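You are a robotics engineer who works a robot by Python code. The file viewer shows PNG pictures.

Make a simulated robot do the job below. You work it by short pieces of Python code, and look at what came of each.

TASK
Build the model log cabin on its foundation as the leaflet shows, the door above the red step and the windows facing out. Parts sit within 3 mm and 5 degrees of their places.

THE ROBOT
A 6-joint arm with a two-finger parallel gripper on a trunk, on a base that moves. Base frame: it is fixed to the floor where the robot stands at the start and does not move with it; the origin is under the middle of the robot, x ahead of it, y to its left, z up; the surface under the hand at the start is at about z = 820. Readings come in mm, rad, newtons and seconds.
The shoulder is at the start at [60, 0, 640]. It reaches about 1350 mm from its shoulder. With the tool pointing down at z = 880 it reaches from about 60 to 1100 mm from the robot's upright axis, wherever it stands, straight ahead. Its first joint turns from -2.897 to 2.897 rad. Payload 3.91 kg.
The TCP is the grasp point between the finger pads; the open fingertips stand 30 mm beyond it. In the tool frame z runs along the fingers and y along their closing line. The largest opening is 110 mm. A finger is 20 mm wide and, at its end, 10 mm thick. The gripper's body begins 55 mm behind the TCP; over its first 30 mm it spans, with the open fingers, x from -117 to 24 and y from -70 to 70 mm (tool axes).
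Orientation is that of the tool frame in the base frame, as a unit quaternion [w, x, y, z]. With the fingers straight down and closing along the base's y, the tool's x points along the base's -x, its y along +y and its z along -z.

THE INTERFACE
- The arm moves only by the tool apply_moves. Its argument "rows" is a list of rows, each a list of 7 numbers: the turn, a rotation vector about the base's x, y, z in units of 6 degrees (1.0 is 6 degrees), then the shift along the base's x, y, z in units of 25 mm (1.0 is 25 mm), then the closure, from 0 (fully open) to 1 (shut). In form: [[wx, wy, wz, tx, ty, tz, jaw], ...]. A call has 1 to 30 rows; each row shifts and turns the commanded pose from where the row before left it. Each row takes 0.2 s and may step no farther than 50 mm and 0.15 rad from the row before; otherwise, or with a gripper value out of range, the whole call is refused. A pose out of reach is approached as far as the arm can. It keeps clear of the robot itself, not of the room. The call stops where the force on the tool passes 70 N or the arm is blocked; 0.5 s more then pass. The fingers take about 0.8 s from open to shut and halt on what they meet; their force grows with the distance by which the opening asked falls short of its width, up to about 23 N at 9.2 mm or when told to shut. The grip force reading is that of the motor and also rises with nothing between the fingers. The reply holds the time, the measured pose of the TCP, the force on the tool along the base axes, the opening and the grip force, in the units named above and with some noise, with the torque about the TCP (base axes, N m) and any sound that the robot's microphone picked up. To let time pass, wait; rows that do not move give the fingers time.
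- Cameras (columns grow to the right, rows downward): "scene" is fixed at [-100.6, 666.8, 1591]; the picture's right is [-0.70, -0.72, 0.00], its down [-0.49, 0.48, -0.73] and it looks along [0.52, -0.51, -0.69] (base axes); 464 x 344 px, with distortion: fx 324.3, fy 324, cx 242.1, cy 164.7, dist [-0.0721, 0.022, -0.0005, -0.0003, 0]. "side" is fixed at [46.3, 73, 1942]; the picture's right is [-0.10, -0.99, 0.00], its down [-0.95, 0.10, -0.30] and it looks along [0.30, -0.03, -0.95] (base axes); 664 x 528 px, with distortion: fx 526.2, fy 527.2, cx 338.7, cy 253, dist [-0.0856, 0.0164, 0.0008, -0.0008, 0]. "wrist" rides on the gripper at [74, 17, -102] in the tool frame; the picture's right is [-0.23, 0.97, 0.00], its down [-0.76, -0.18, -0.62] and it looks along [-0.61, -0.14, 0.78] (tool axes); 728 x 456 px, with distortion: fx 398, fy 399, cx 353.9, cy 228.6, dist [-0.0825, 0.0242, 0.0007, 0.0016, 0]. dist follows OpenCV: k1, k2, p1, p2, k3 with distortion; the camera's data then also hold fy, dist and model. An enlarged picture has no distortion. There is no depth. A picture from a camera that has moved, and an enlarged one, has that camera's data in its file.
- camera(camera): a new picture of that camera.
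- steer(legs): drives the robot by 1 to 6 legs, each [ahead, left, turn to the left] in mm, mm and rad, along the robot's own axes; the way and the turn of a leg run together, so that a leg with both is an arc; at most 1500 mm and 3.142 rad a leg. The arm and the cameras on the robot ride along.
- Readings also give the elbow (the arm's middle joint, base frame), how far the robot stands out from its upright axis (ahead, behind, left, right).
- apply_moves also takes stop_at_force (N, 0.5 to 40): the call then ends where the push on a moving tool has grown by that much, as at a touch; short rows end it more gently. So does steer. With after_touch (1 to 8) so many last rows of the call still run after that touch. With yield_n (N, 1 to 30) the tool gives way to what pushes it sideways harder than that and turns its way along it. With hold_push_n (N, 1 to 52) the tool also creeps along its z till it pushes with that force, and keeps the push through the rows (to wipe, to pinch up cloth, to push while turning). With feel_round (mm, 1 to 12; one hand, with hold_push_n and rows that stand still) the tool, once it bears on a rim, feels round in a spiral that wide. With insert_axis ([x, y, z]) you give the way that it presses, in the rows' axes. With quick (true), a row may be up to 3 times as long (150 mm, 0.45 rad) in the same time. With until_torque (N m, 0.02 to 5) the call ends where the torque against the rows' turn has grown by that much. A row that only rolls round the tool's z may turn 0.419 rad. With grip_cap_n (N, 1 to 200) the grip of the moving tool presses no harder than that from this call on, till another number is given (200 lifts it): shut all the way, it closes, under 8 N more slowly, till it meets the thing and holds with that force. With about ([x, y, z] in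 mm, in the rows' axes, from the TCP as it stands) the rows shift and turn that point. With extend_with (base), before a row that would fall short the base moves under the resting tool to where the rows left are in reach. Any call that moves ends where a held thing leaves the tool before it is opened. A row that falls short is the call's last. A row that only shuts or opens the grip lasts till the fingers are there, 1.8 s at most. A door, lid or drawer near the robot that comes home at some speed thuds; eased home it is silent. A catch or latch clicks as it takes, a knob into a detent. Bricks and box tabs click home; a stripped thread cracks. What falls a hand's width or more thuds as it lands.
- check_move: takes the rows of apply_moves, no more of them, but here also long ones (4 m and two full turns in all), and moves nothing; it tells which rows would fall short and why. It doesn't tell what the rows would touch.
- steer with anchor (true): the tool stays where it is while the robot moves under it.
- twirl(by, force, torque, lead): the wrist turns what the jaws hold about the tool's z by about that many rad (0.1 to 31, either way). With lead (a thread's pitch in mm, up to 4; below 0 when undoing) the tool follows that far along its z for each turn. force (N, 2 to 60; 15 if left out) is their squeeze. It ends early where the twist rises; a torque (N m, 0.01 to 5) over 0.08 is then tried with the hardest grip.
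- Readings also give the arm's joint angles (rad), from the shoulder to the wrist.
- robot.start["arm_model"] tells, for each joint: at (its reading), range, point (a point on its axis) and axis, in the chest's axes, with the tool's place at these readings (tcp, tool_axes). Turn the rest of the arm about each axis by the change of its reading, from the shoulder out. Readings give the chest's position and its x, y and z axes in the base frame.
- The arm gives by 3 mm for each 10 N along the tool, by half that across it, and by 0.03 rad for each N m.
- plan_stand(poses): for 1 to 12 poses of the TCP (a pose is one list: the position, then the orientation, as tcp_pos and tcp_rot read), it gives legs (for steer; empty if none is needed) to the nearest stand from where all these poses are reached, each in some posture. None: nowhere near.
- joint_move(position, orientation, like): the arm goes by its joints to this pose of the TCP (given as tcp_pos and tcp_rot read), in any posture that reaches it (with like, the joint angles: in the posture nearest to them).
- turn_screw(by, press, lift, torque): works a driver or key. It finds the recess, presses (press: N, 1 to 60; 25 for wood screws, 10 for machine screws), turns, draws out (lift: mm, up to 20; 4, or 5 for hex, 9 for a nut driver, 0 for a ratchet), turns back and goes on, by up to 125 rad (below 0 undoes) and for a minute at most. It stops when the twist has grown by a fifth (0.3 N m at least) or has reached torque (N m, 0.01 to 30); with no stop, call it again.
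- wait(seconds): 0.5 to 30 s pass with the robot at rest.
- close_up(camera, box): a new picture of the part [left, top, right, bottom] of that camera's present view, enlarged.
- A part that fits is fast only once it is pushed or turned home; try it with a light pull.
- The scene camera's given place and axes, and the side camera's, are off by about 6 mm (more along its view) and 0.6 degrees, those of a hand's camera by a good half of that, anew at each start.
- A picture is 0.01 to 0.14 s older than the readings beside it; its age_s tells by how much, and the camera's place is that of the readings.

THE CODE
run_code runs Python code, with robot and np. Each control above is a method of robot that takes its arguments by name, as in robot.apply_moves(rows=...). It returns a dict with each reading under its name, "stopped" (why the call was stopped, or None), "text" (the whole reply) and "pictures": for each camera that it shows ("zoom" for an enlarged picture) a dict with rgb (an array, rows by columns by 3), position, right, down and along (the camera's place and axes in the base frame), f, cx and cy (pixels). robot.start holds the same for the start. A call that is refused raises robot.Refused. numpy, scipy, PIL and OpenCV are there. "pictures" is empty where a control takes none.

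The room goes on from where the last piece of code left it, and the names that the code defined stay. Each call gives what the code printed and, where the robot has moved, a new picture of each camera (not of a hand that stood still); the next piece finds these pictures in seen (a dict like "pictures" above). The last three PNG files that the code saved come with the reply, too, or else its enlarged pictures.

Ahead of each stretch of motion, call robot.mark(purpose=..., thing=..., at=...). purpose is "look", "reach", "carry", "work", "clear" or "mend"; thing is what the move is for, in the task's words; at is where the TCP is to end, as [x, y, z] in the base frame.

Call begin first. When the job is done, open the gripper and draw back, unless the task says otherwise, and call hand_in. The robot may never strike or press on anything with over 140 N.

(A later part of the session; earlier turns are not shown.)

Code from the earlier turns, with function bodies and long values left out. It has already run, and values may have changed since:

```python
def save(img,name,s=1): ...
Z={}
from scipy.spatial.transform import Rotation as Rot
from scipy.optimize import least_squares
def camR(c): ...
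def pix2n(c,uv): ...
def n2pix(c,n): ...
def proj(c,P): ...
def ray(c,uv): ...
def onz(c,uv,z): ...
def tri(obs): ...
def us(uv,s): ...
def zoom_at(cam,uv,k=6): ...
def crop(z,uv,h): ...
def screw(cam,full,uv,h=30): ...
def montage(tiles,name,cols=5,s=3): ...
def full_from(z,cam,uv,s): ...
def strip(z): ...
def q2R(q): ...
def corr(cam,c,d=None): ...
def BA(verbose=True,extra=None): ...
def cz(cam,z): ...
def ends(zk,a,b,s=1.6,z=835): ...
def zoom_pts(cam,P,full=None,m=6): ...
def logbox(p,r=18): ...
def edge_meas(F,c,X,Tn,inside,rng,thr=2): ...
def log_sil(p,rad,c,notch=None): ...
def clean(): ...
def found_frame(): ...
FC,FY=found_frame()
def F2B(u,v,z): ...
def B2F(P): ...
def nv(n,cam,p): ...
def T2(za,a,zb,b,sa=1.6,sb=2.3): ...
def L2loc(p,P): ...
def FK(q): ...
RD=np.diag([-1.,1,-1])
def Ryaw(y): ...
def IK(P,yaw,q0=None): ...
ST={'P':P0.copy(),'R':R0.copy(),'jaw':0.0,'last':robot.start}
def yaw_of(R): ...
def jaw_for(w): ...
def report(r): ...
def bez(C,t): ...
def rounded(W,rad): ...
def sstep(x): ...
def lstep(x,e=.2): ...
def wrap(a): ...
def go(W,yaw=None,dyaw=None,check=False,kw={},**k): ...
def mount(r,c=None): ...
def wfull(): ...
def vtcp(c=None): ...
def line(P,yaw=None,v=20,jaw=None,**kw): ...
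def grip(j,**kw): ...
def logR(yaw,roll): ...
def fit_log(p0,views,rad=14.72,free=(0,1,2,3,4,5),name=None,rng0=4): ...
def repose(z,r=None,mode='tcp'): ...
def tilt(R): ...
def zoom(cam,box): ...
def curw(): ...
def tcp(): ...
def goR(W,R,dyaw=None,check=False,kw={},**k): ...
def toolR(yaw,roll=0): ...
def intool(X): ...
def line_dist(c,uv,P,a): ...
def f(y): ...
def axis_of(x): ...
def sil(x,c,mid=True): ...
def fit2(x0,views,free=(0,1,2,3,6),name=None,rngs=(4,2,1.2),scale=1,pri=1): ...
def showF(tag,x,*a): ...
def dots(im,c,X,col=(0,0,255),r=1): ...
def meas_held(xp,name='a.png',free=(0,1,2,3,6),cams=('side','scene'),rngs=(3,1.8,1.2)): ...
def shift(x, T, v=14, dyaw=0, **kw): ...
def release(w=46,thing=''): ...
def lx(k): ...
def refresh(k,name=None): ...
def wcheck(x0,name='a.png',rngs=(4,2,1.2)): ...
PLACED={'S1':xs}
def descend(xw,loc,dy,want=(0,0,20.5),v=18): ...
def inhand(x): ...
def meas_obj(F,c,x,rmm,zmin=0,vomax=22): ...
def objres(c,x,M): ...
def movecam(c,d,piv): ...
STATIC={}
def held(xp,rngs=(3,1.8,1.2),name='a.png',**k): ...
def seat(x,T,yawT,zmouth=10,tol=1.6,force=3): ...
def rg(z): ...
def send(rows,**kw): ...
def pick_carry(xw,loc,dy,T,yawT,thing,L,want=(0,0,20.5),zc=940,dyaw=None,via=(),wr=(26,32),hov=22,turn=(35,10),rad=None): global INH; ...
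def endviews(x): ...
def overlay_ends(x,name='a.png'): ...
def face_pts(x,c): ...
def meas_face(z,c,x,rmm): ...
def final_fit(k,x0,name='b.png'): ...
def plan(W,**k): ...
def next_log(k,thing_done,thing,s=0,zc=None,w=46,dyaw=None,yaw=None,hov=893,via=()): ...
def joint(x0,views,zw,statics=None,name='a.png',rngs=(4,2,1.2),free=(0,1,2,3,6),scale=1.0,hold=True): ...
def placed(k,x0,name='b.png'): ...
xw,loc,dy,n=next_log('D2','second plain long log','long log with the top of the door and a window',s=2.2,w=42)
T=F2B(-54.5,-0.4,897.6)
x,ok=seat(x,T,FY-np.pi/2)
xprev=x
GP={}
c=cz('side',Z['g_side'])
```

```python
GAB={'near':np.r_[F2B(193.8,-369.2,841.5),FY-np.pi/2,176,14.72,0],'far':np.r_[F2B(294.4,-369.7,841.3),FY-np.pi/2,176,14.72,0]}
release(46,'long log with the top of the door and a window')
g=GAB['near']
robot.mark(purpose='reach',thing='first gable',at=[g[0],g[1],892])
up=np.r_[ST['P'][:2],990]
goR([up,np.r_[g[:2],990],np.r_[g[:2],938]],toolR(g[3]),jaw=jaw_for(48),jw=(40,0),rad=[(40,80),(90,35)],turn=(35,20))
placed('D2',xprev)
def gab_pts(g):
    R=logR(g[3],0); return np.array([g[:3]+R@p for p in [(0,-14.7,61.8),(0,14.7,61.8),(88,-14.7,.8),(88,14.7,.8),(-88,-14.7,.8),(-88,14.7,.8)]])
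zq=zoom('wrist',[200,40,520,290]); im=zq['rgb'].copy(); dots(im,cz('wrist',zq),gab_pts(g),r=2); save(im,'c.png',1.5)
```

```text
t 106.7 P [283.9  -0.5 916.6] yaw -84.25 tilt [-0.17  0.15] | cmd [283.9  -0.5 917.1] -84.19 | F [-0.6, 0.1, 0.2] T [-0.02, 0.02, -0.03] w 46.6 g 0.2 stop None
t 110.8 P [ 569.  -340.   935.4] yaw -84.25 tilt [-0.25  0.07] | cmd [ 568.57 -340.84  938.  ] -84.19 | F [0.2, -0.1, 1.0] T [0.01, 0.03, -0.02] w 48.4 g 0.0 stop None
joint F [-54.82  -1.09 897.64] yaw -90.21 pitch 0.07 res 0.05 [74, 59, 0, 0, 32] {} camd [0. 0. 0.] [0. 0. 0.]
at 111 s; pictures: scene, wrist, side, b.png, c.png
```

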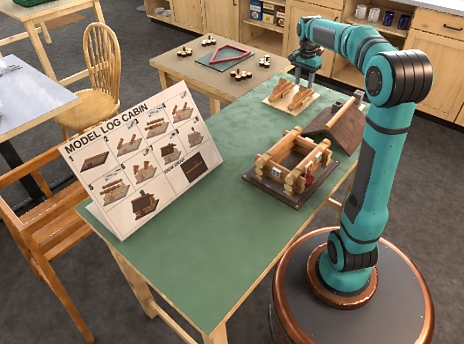

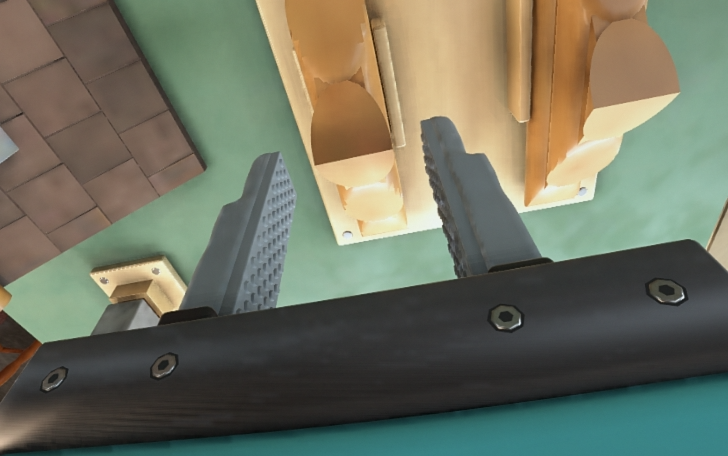

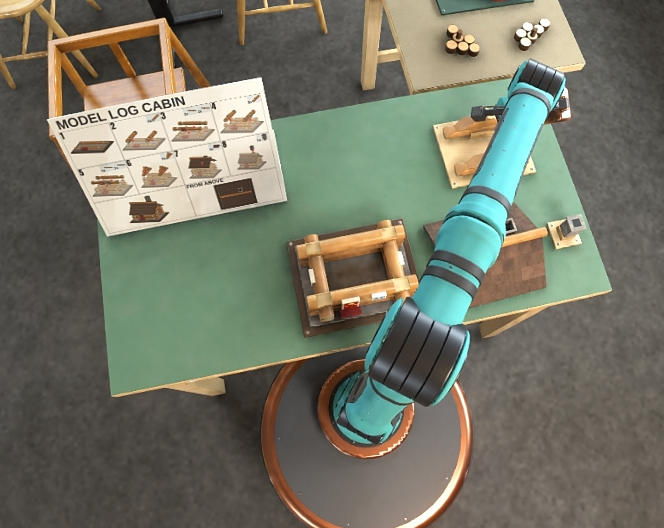

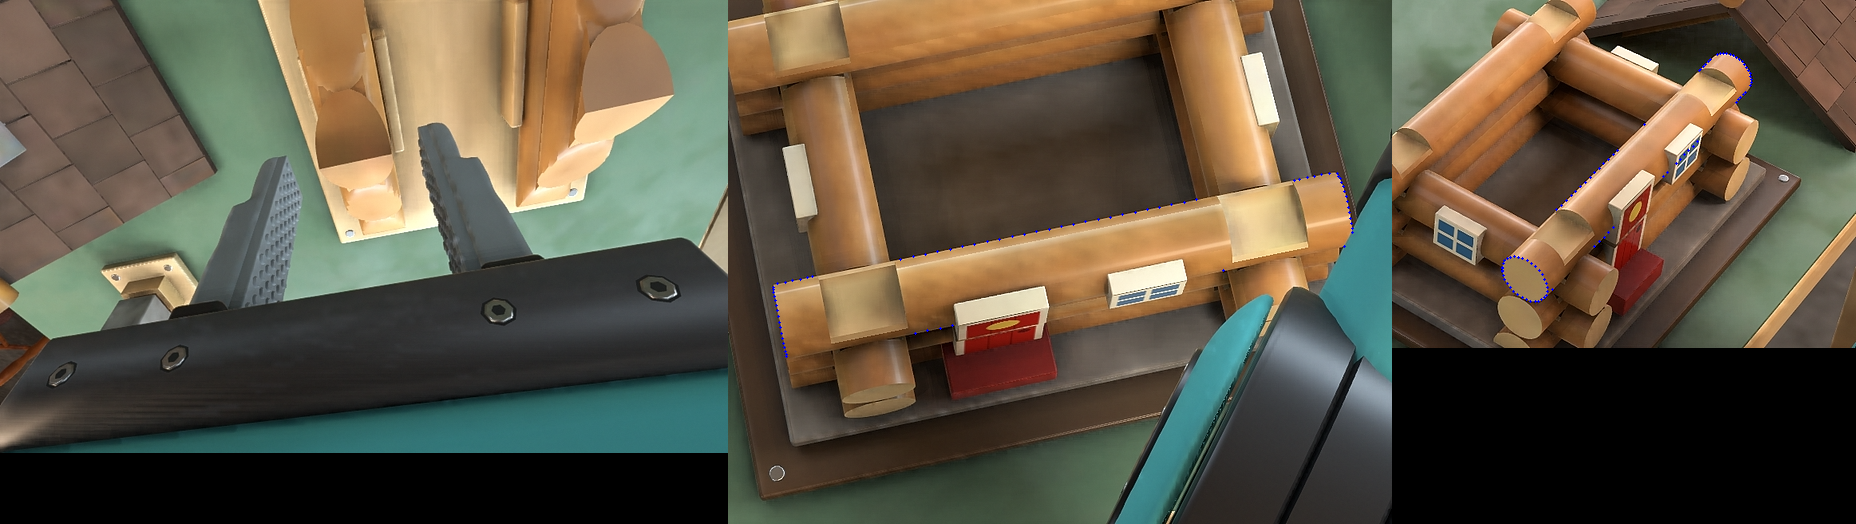

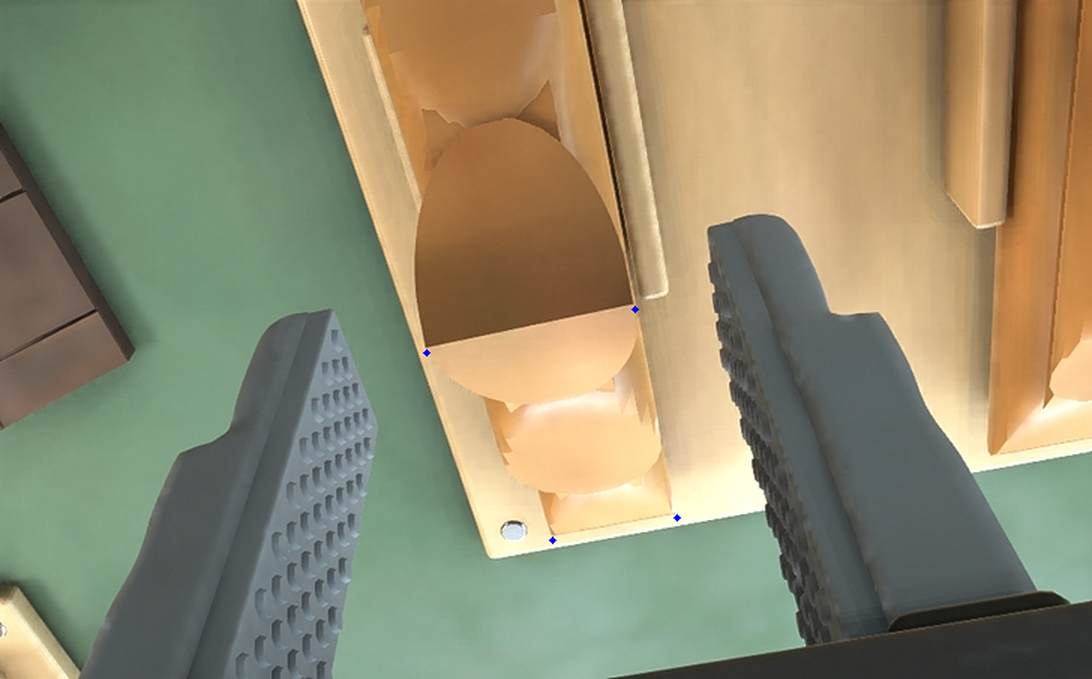

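```python
def fit_gab(g0,obs,free=(0,1,2,3)):
    def f(y):
        g=g0.copy(); g[list(free)]=y; G=gab_pts(g); r=[]
        for c,i,uv in obs: r+=list((proj(c,G[i])[0]-uv)/c['f']*((G[i]-c['position'])@c['along']))
        return np.r_[r,(g-g0)[:4]*[.05,.05,.15,10]]
    s=least_squares(f,g0[list(free)]); g=g0.copy(); g[list(free)]=s.x; print('gable res',s.fun[:-4]); return g
c=cz('wrist',zq); print(proj(c,gab_pts(g))*1.5)
G=gab_pts(g); uvs=[(426,347),(633,303),(552,534),(672,512)]
obs=[(c,int(np.argmin(np.linalg.norm(proj(c,G)-us(p,1.5),axis=1))),us(p,1.5)) for p in uvs]
gw=fit_gab(g,obs); loc=intool(gw[:3]); print(loc,np.degrees(gw[3]-yaw_of(tcp()[1])))
d=ST['R']@(loc-[0,0,50.7]); goR([ST['P']+d],ST['R'],v=18,ramp=1.5)
zq=zoom('wrist',[200,80,520,290]); im=zq['rgb'].copy(); dots(im,cz('wrist',zq),gab_pts(gw),r=2); save(im,'a.png',1.5)
print(intool(gw[:3]))
```

```text
[[ 425.36  352.29]
 [ 634.22  308.5 ]
 [ 552.52  540.21]
 [ 676.77  517.78]
 [ 268.64 -443.19]
 [ 482.25 -512.99]]
gable res [ 0.09 -0.21 -0.17  0.   -0.3   0.12  0.38  0.13]
[-1.   -0.61 96.9 ] -0.14665961858474288
t 112.3 P [ 567.5 -342.9  889.5] yaw -84.25 tilt [-0.25  0.07] | cmd [ 568.06 -341.89  891.8 ] -84.19 | F [-0.8, -0.6, 0.4] T [0.01, -0.04, -0.01] w 48.4 g 0.1 stop None
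[ 1.55  1.1  50.98]
at 112 s; pictures: scene, wrist, side, a.png
```

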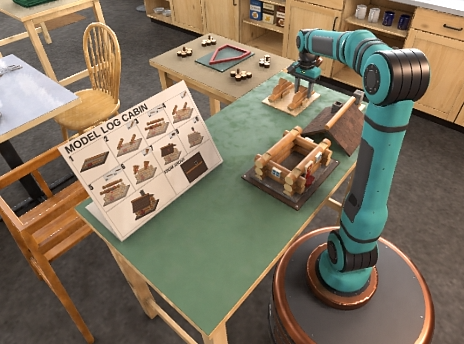

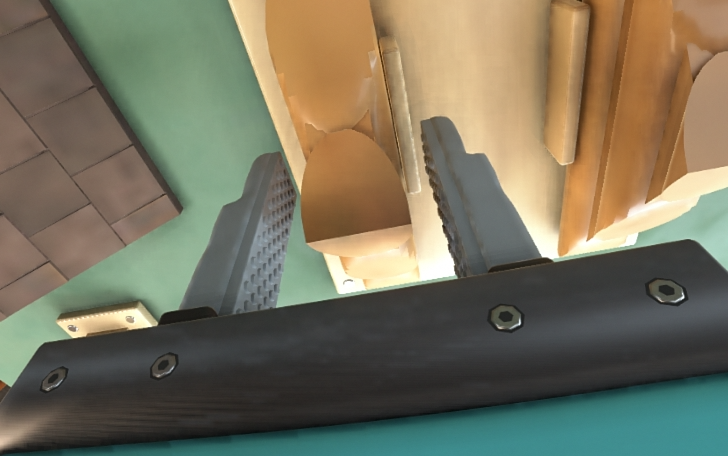

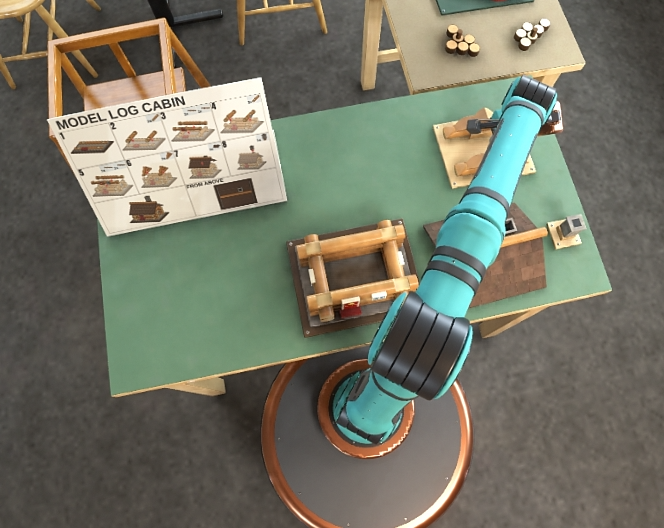

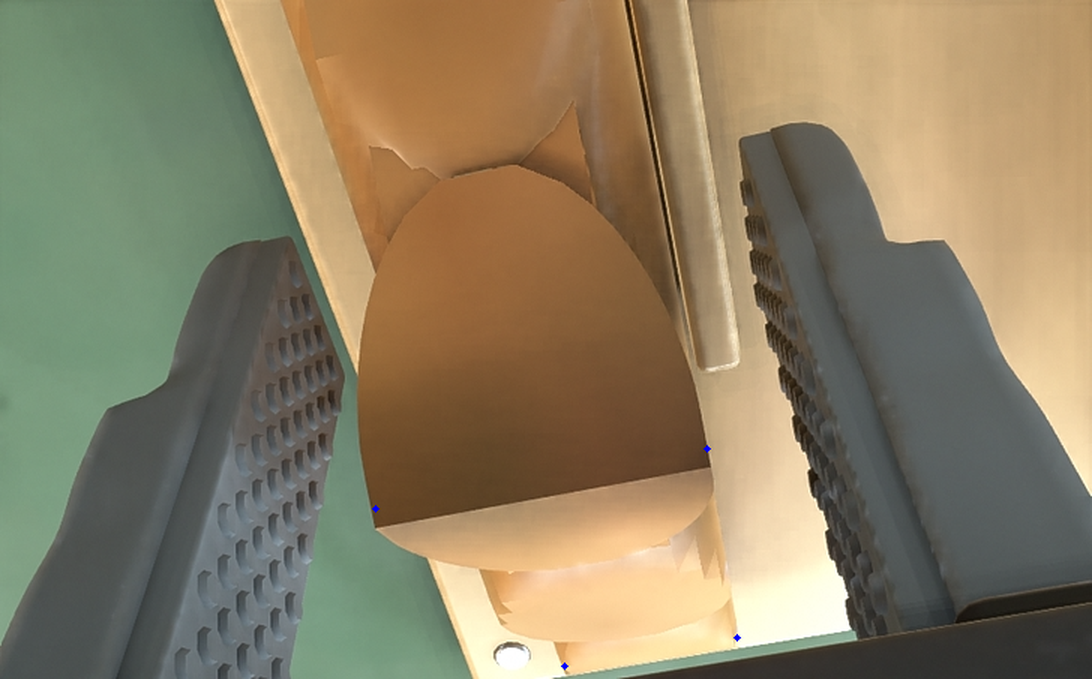

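```python
r=grip(1.0)
if 25<r['width']<32:
    INH=np.array([0.3,0,50.5]); T=F2B(0.45,79.25,912.3); Rp=toolR(FY); H=T+[0,0,22]-Rp@INH
    robot.mark(purpose='carry',thing='first gable',at=(T-Rp@INH).tolist())
    goR([np.r_[ST['P'][:2],1015],np.r_[H[:2],1015],H],Rp,rad=[(70,90),(80,22)],turn=(70,25))
    zq=zoom('wrist',[260,150,470,290]); save(zq['rgb'],'a.png',1.5)
    P_,R_=tcp(); g=np.r_[P_+R_@INH,yaw_of(R_),176,14.72,0]; showF('pred',g)
    zs=zoom_pts('scene',np.vstack([logbox(g),gab_pts(g)])); im=zs['rgb'].copy(); dots(im,cz('scene',zs),gab_pts(g)); save(im,'b.png',2.3)
    zd=zoom_pts('side',np.vstack([logbox(g),gab_pts(g)])); im=zd['rgb'].copy(); dots(im,cz('side',zd),gab_pts(g)); save(im,'c.png',1.6)
```

```text
t 113.1 P [ 567.7 -342.9  889.9] yaw -84.25 tilt [-0.09  0.24] | cmd [ 568.06 -341.89  891.8 ] -84.19 | F [-0.1, 1.9, 1.4] T [0.0, 0.04, 0.02] w 26.6 g 23.1 stop None
t 118.2 P [330.6  86.7 981.2] yaw 5.84 tilt [-0.11 -0.01] | cmd [331.14  85.78 984.8 ] 5.81 | F [0.6, -0.2, -1.1] T [0.02, -0.02, 0.02] w 26.6 g 23.5 stop None
pred F [ -0.    80.12 930.7 ] yaw 0.04 pitch 0.00
at 118 s; pictures: scene, wrist, side, a.png, b.png, c.png
```

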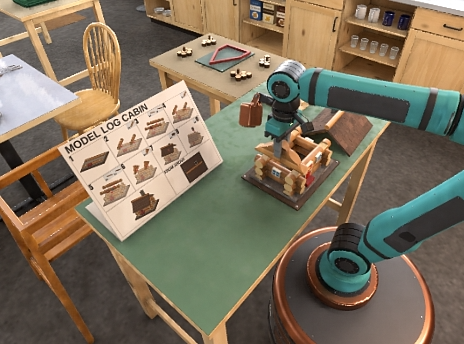

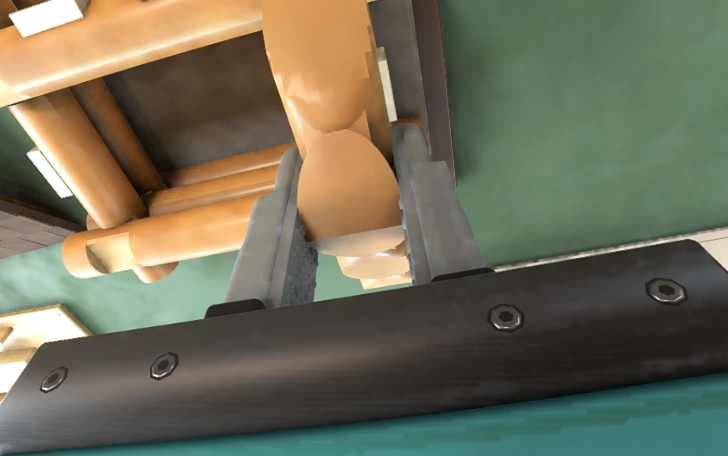

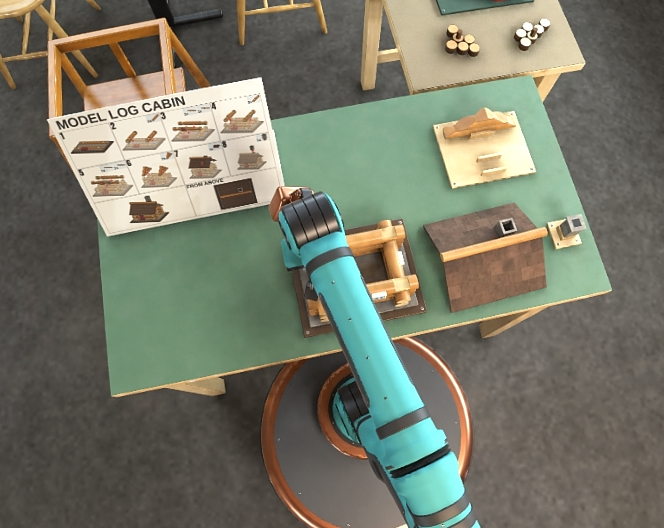

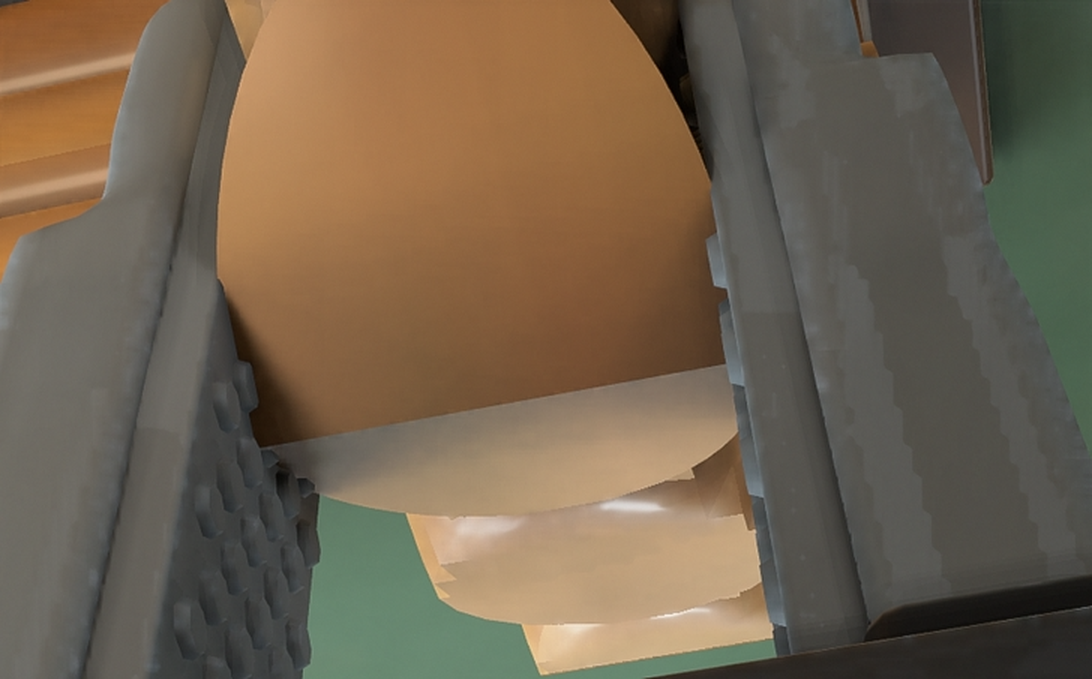

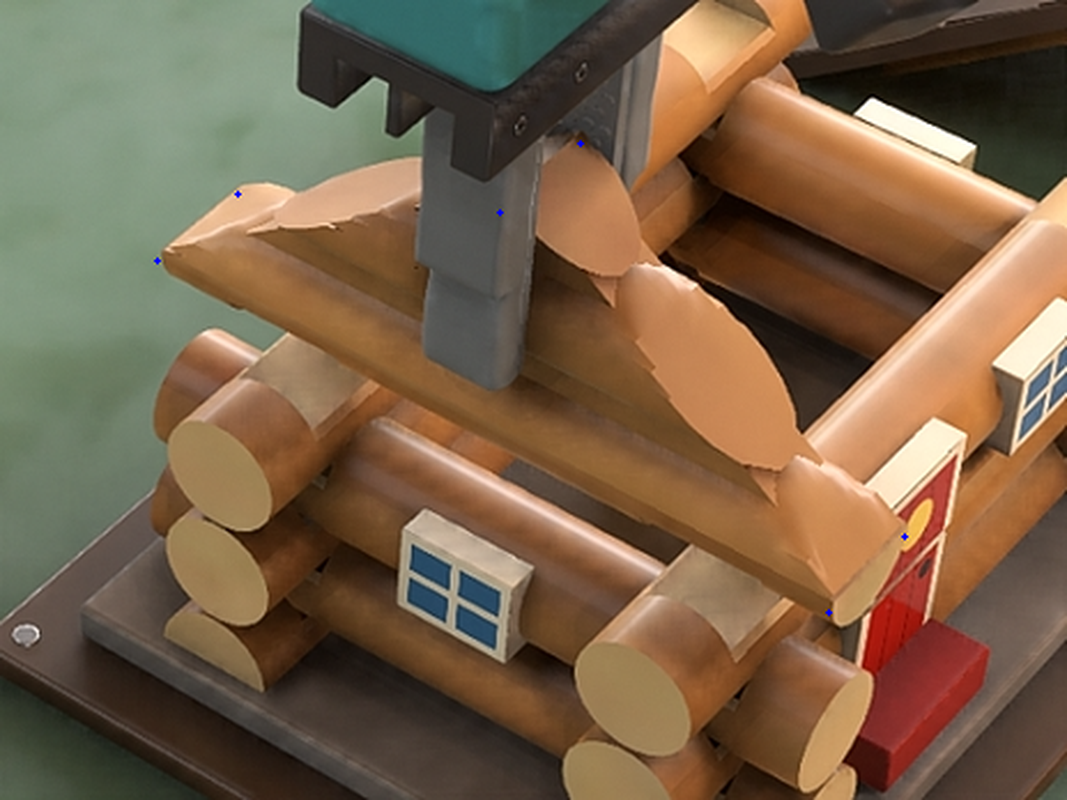

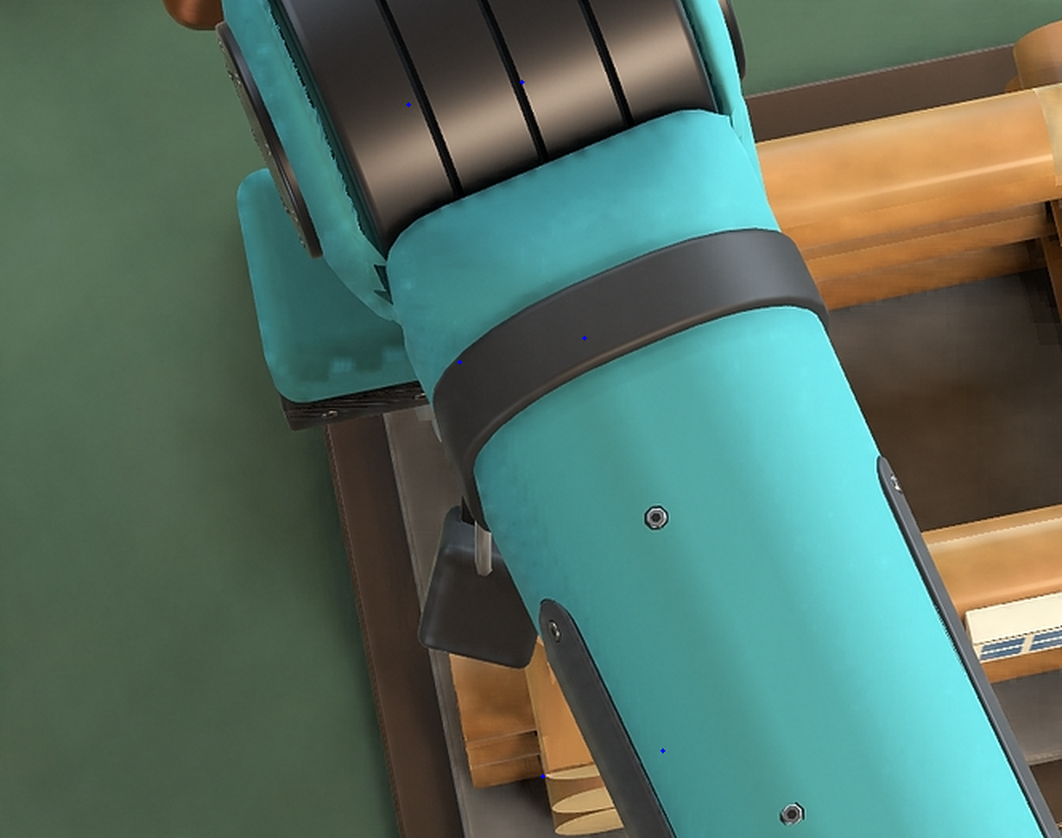

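```python
def localize(name='a.png',rngs=(3,1.8,1.2),statics=None,extra=None):
    zw=wfull(); Fw=rg(zw); cw0=cz('wrist',zw); d=np.zeros(6); piv,Rt=tcp(); statics=statics or STATIC
    for rmm in rngs:
        cw=movecam(cw0,d,piv)
        Ms={k:meas_obj(Fw,cw,s[0],rmm,s[1]) for k,s in statics.items()}; Ms={k:v for k,v in Ms.items() if v is not None}
        def res(y):
            c2=movecam(cw0,y,piv); r=np.concatenate([objres(c2,statics[k][0],m) for k,m in Ms.items()]); r=np.sign(r)*.25*np.sqrt(np.log1p((r/.25)**2))
            return np.r_[r,y*np.array([.15,.15,.15,90,90,90]),extra(piv+y[:3],Rot.from_rotvec(y[3:]).as_matrix()@Rt) if extra else []]
        s=least_squares(res,d,x_scale=[1,1,1,.01,.01,.01]); d=s.x
    cw=movecam(cw0,d,piv); im=zw['rgb'].copy()
    for k,m in Ms.items(): dots(im,cw,sil(statics[k][0],cw)[0][m[2]]) if m[2].any() else None
    save(im,name,1.3); sd=np.sqrt(np.diag(np.linalg.inv(s.jac.T@s.jac)))*.2
    print('camd',d[:3],np.degrees(d[3:]),'sd',sd[:3],'res %.2f'%np.median(np.abs(s.fun)),{k:int(m[2].sum()) for k,m in Ms.items()})
    return piv+d[:3],Rot.from_rotvec(d[3:]).as_matrix()@Rt
GM=np.array([(0,-14.7,61.8),(0,14.7,61.8),(88,-14.7,.8),(88,14.7,.8),(-88,-14.7,.8),(-88,14.7,.8)])
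def gab_inhand(Pc,Rc,wpts,wlines,fixed):
    # unknown: gable pose in tool frame; wpts: (zoom,i,uv); wlines: (zoom,i,j,uv); fixed: (cam,zoom,i,uv)
    P_,R_=tcp()
    def pose(y): return y[:3],Rot.from_rotvec(y[3:]).as_matrix()@RD
    def f(y):
        t,R=pose(y); Gt=t+GM@R.T; r=[]
        for z,i,uv in wpts:
            c=cz('wrist',z); X=P_+R_@Gt[i]; r+=list((proj(c,X)[0]-uv)/c['f']*((X-c['position'])@c['along'])/.2)
        for z,i,j,uv in wlines:
            c=cz('wrist',z); A,B=P_+R_@Gt[i],P_+R_@Gt[j]; d=ray(c,uv)[0]; n=np.cross(d,B-A); r.append((A-c['position'])@n/np.linalg.norm(n)/.2)
        for cam,z,i,uv in fixed:
            c=cz(cam,z); X=Pc+Rc@Gt[i]; r+=list((proj(c,X)[0]-uv)/c['f']*((X-c['position'])@c['along'])/.7)
        return np.r_[r,y[1]/.4,y[3]/.008,y[4]/.01,y[5]/.003,(y[2]-50.5)/2,y[0]/3]
    s=least_squares(f,[0,0,50.5,0,0,0]); print('inhand',s.x[:3],np.degrees(s.x[3:]),s.fun); return pose(s.x)
def gab_x(Pc,Rc,t,R):
    Rw=Rc@R; return np.r_[Pc+Rc@t,np.arctan2(Rw[1,0],Rw[0,0]),176,14.72,np.arcsin(Rw[2,0])],np.degrees(np.arcsin(Rw[2,1]))
Pc,Rc=localize()
GI=gab_inhand(Pc,Rc,[(zq,2,us((540,673),1.5))],[(zq,0,1,us((260,447),1.5)),(zq,0,1,us((724,365),1.5)),(zq,2,3,us((772,637),1.5))],[('scene',zs,3,us((163,253),2.3)),('scene',zs,5,us((832,603),2.3)),('scene',zs,4,us((906,528),2.3)),('scene',zs,0,us((582,133),2.3))])
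x,roll=gab_x(Pc,Rc,*GI); showF('gable',x,'roll',roll)
```

```text
camd [0.99 0.34 1.89] [-0.12  0.17 -0.05] sd [0.08 0.15 0.21] res 0.15 {'sill_f': 8, 'sill_b': 4, 'S1': 22, 'S2': 23, 'L1': 9, 'D1': 1, 'W1': 69, 'W2': 24, 'L2': 36, 'D2': 27}
inhand [ 1.44  0.12 49.16] [-0.22  0.37  0.11] [-0.09  0.28 -0.44 -0.73 -0.13 -1.51 -0.04 -0.17 -0.64  0.19 -1.3  -0.83 -0.78  0.31 -0.48  0.64  0.65 -0.67  0.48]
gable F [ -0.29  80.39 933.93] yaw -0.12 pitch -0.56 roll 0.005745935651881115
at 118 s; pictures: a.png
```

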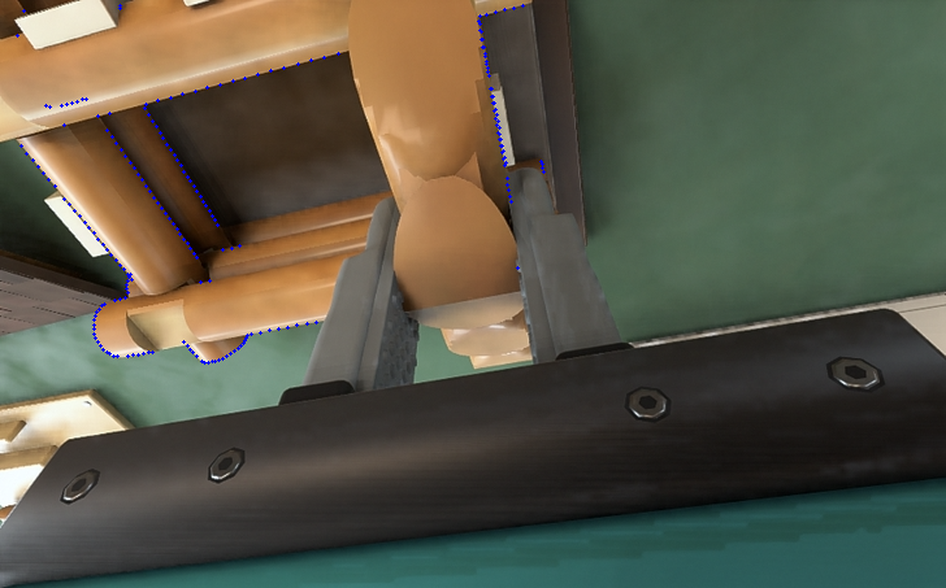

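```python
def gheld():
    Pc,Rc=localize(); x,roll=gab_x(Pc,Rc,*GI); showF('gable',x,'roll %.2f'%roll); return x
def gseat(x,T):
    shift(x,T+[0,0,10],dyaw=wrap(FY-x[3])); x=gheld()
    if np.linalg.norm((x[:3]-T)[:2])>3: return x,False
    shift(x,T-[0,0,2.5],v=4,stop_at_force=3); x=gheld()
    z=zoom_pts('scene',np.vstack([logbox(x),gab_pts(x)])); im=z['rgb'].copy(); dots(im,cz('scene',z),gab_pts(x)); save(im,'b.png',2.3)
    return x,abs(x[2]-T[2])<1.3
T=F2B(0.45,79.45,912.3)
x,ok=gseat(x,T); print(ok)
```

```text
t 119.1 P [330.6  85.2 971.5] yaw 5.84 tilt [-0.11 -0.01] | cmd [331.98  84.92 973.17] 5.92 | F [0.0, -1.5, -0.9] T [0.0, 0.01, -0.02] w 26.6 g 23.1 stop None
camd [2.09 1.57 0.74] [ 0.03  0.24 -0.06] sd [0.07 0.13 0.2 ] res 0.16 {'sill_f': 8, 'sill_b': 4, 'S1': 26, 'S2': 23, 'L1': 9, 'D1': 0, 'W1': 66, 'W2': 27, 'L2': 35, 'D2': 25}
gable F [  0.74  80.15 923.08] yaw -0.13 pitch -0.61 roll 0.16
t 120.7 P [331.5  84.8 960.3] yaw 5.84 tilt [-0.11 -0.01] | cmd [331.5  84.8 960.3] 5.84 | F [-1.1, 0.9, -1.4] T [0.01, 0.02, 0.0] w 26.6 g 22.8 stop stopped in row 5: the force on the tool changed by as much as was asked; the commanded pose now lies on the row's line, as far along as the tool got
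camd [0.89 0.19 0.32] [-0.07  0.16  0.  ] sd [0.07 0.11 0.16] res 0.14 {'sill_f': 7, 'sill_b': 7, 'S1': 12, 'S2': 22, 'L1': 12, 'D1': 1, 'W1': 63, 'W2': 9, 'L2': 37, 'D2': 28}
gable F [  0.31  78.31 911.45] yaw -0.07 pitch -0.54 roll 0.05
True
at 121 s; pictures: scene, wrist, side, a.png, b.png
```

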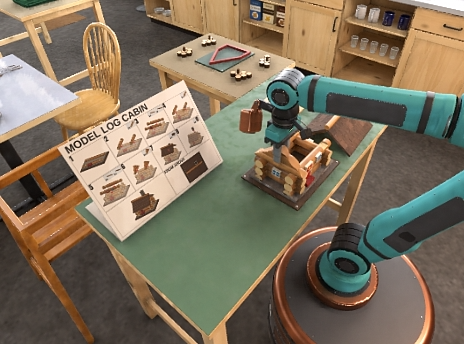

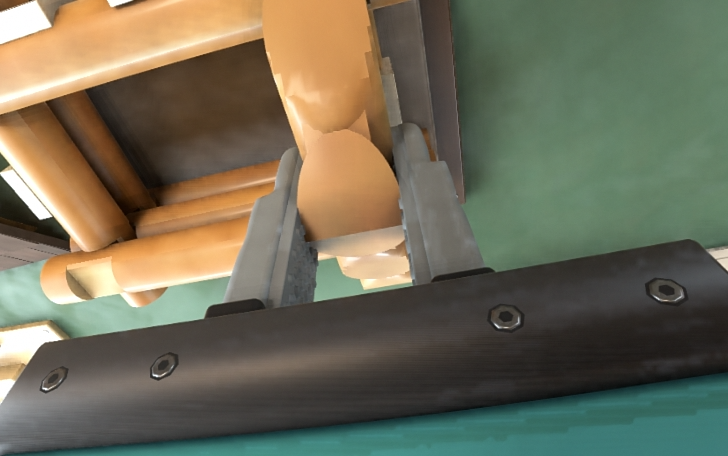

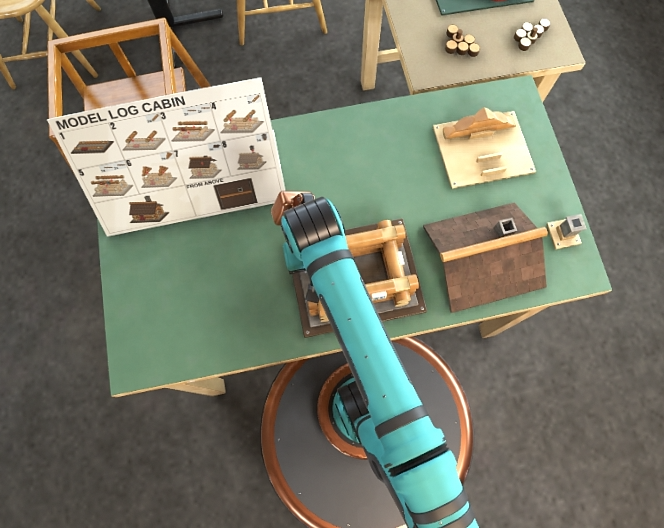

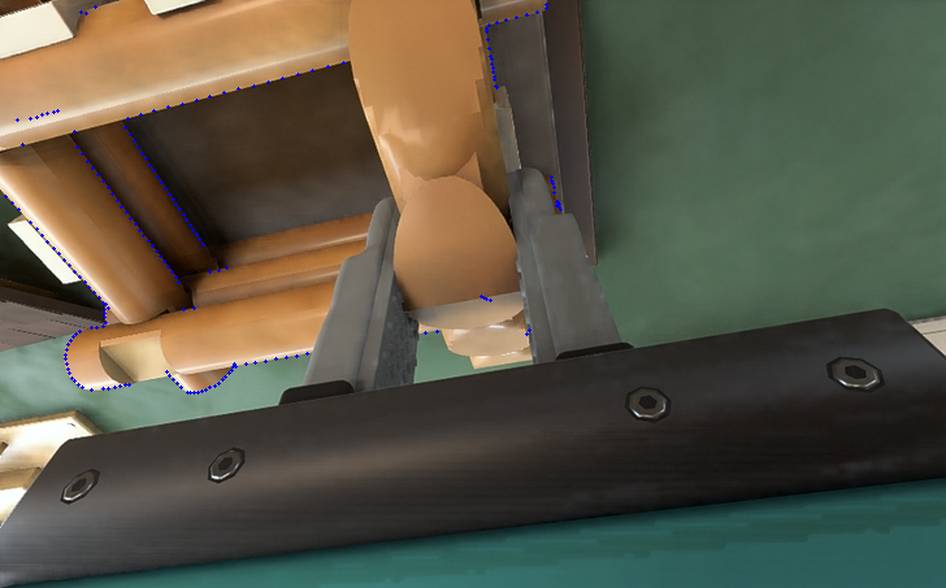

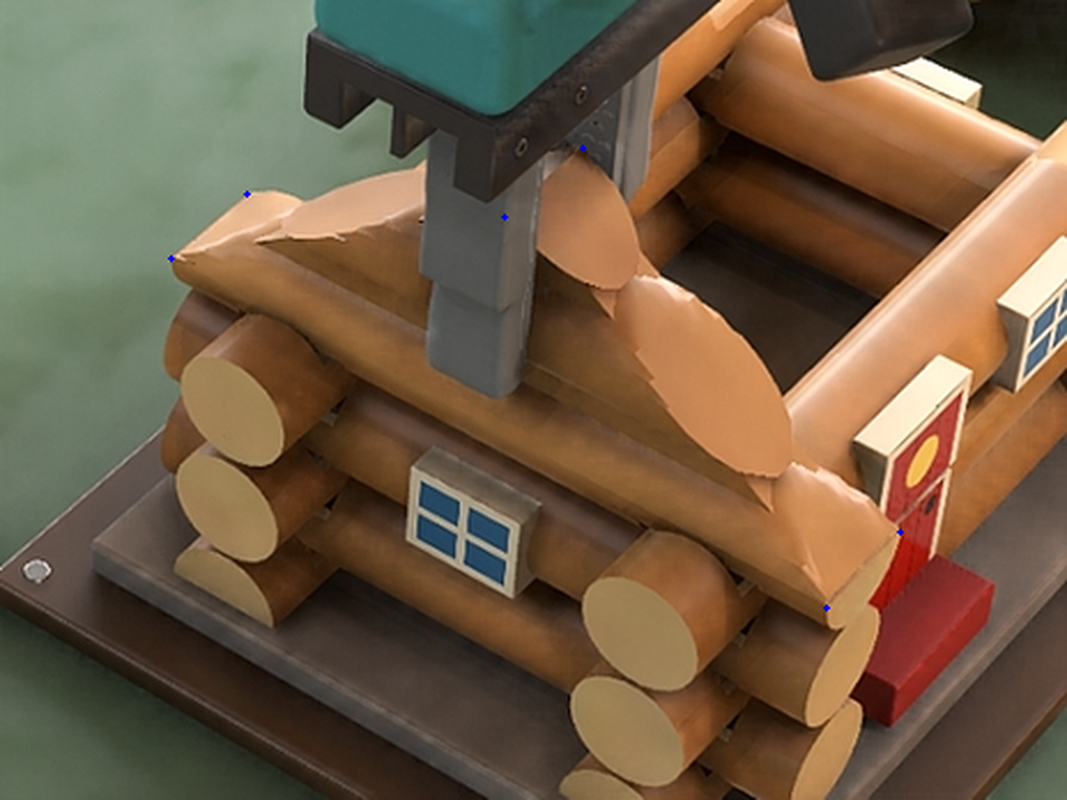

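```python
xg1=x
g=GAB['far']
# has it stayed put?
z=zoom_pts('side',np.vstack([logbox(g),gab_pts(g)])); im=z['rgb'].copy(); dots(im,cz('side',z),gab_pts(g)); save(im,'c.png',1.2)
release(48,'first gable')
robot.mark(purpose='reach',thing='second gable',at=[g[0],g[1],892])
up=np.r_[ST['P'][:2],1040]
goR([up,np.r_[g[:2],1010],np.r_[g[:2],938]],toolR(g[3]),rad=[(28,70),(110,50)],turn=(60,25))
zq=zoom('wrist',[200,40,520,290]); im=zq['rgb'].copy(); dots(im,cz('wrist',zq),gab_pts(g),r=2); save(im,'a.png',1.5)
zd=zoom_pts('side',np.vstack([logbox(xg1),gab_pts(xg1)])); im=zd['rgb'].copy(); dots(im,cz('side',zd),gab_pts(xg1)); save(im,'b.png',1.6)
zs=zoom_pts('scene',np.vstack([logbox(xg1),gab_pts(xg1)])); im=zs['rgb'].copy(); dots(im,cz('scene',zs),gab_pts(xg1)); save(im,'c.png',2.3)
```

```text
t 121.5 P [331.6  84.6 959.9] yaw 5.96 tilt [-0.01  0.11] | cmd [331.5  84.8 960.3] 5.92 | F [1.2, -0.1, -0.1] T [0.0, 0.0, 0.01] w 47.8 g 0.0 stop None
t 126.3 P [ 671.6 -330.8  939.5] yaw -84.32 tilt [-0.17  0.15] | cmd [ 668.7  -331.16  938.  ] -84.19 | F [-0.2, -0.6, 0.4] T [0.03, -0.03, -0.01] w 47.8 g 0.1 stop None
at 126 s; pictures: scene, wrist, side, a.png, b.png, c.png
```

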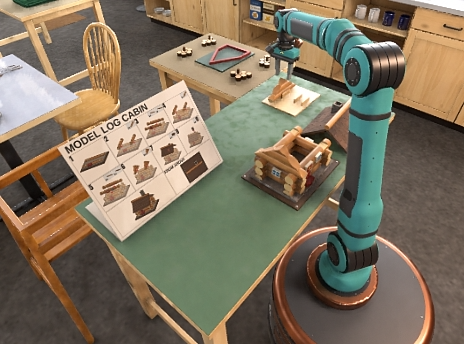

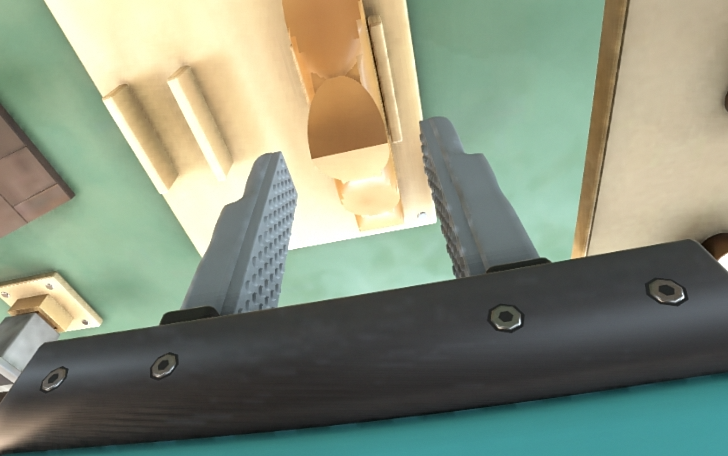

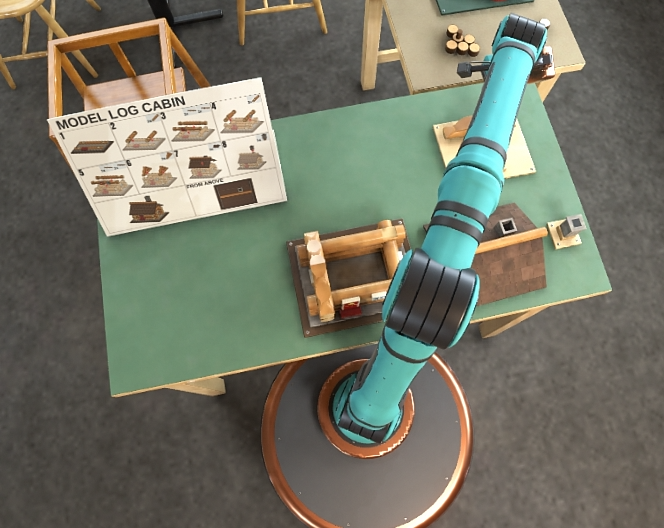

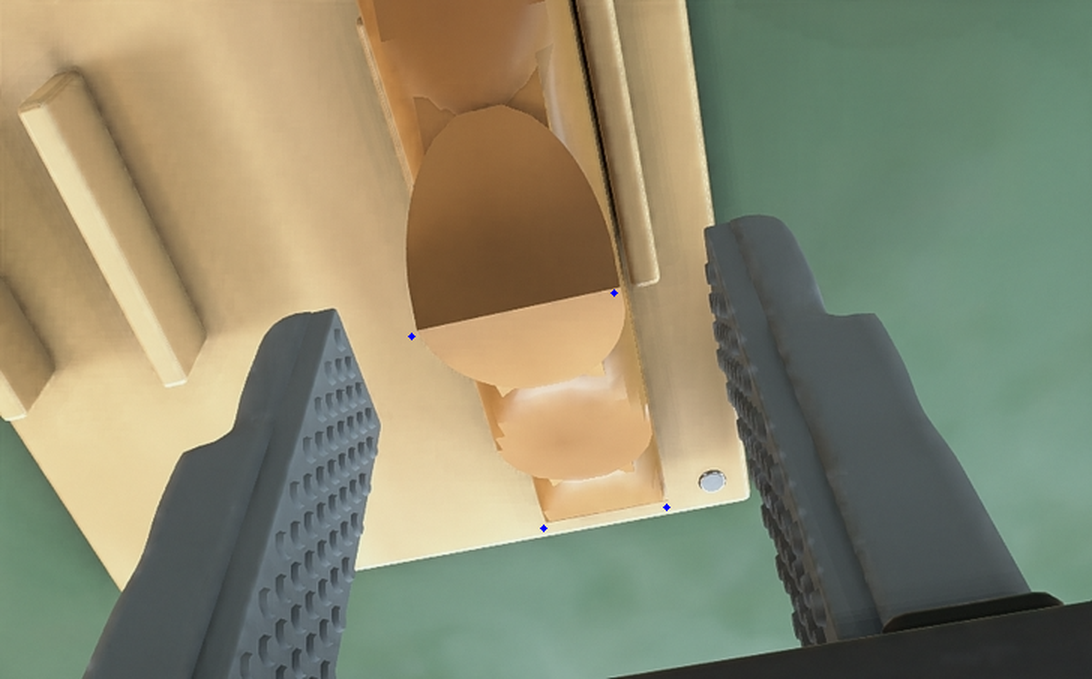

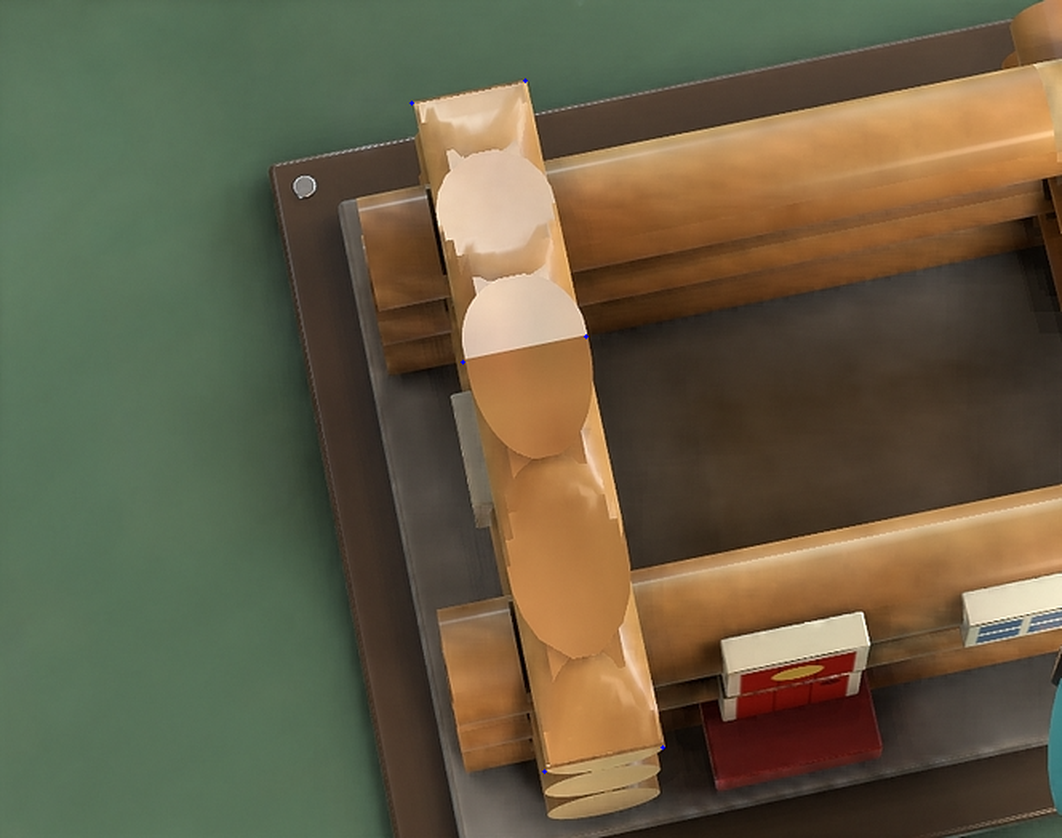

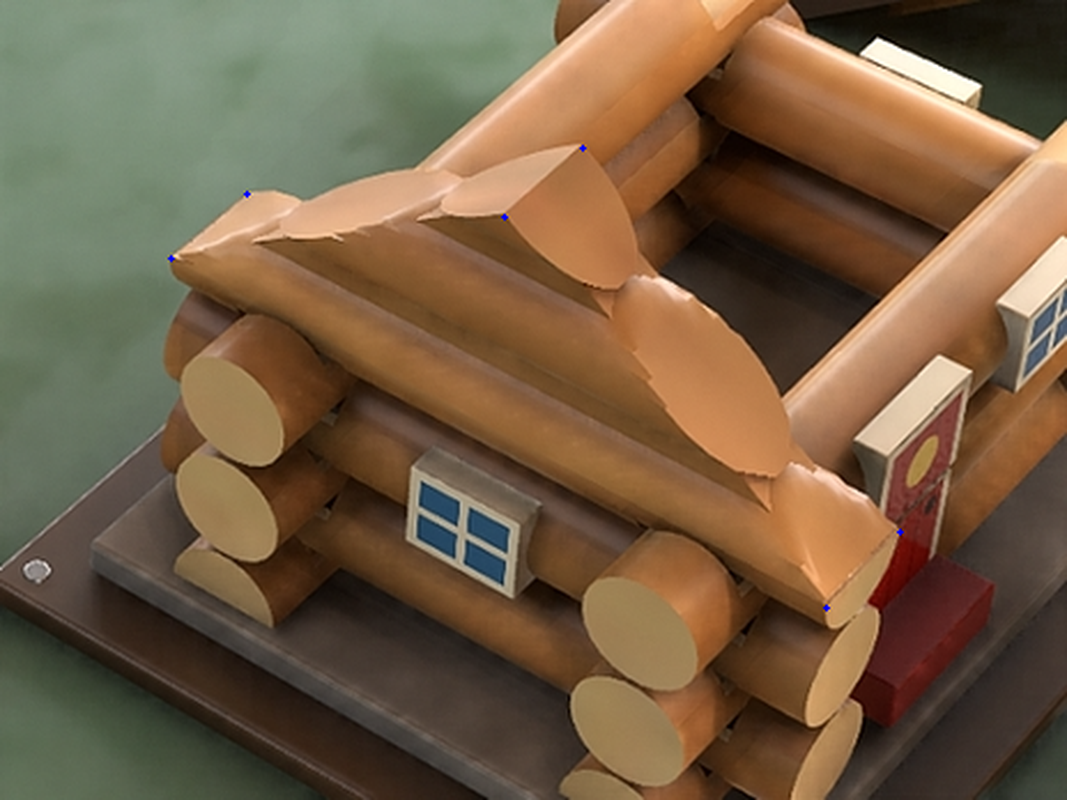

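```python
PLACED['G1']=xg1
c=cz('wrist',zq); G=gab_pts(g); uvs=[(417,330),(620,287),(546,521),(665,501)]
obs=[(c,int(np.argmin(np.linalg.norm(proj(c,G)-us(p,1.5),axis=1))),us(p,1.5)) for p in uvs]
gw=fit_gab(g,obs); loc=intool(gw[:3]); print(loc,np.degrees(gw[3]-yaw_of(tcp()[1])))
d=ST['R']@(loc-[0,0,50.7]); goR([ST['P']+d],ST['R'],v=18,ramp=1.5)
zq=zoom('wrist',[200,80,520,290]); im=zq['rgb'].copy(); dots(im,cz('wrist',zq),gab_pts(gw),r=2); save(im,'a.png',1.5)
print(intool(gw[:3]))
```

```text
gable res [ 0.16 -0.19 -0.18 -0.07 -0.27  0.37  0.29 -0.07]
[ -0.36  -1.91 101.12] -0.0914934637753235
t 127.7 P [ 668.2 -332.5  888.3] yaw -84.32 tilt [-0.17  0.15] | cmd [ 666.83 -331.72  887.58] -84.19 | F [0.5, -0.4, -0.2] T [-0.01, -0.02, -0.02] w 47.8 g 0.1 stop None
[ 0.86  1.49 49.91]
at 128 s; pictures: scene, wrist, side, a.png
```

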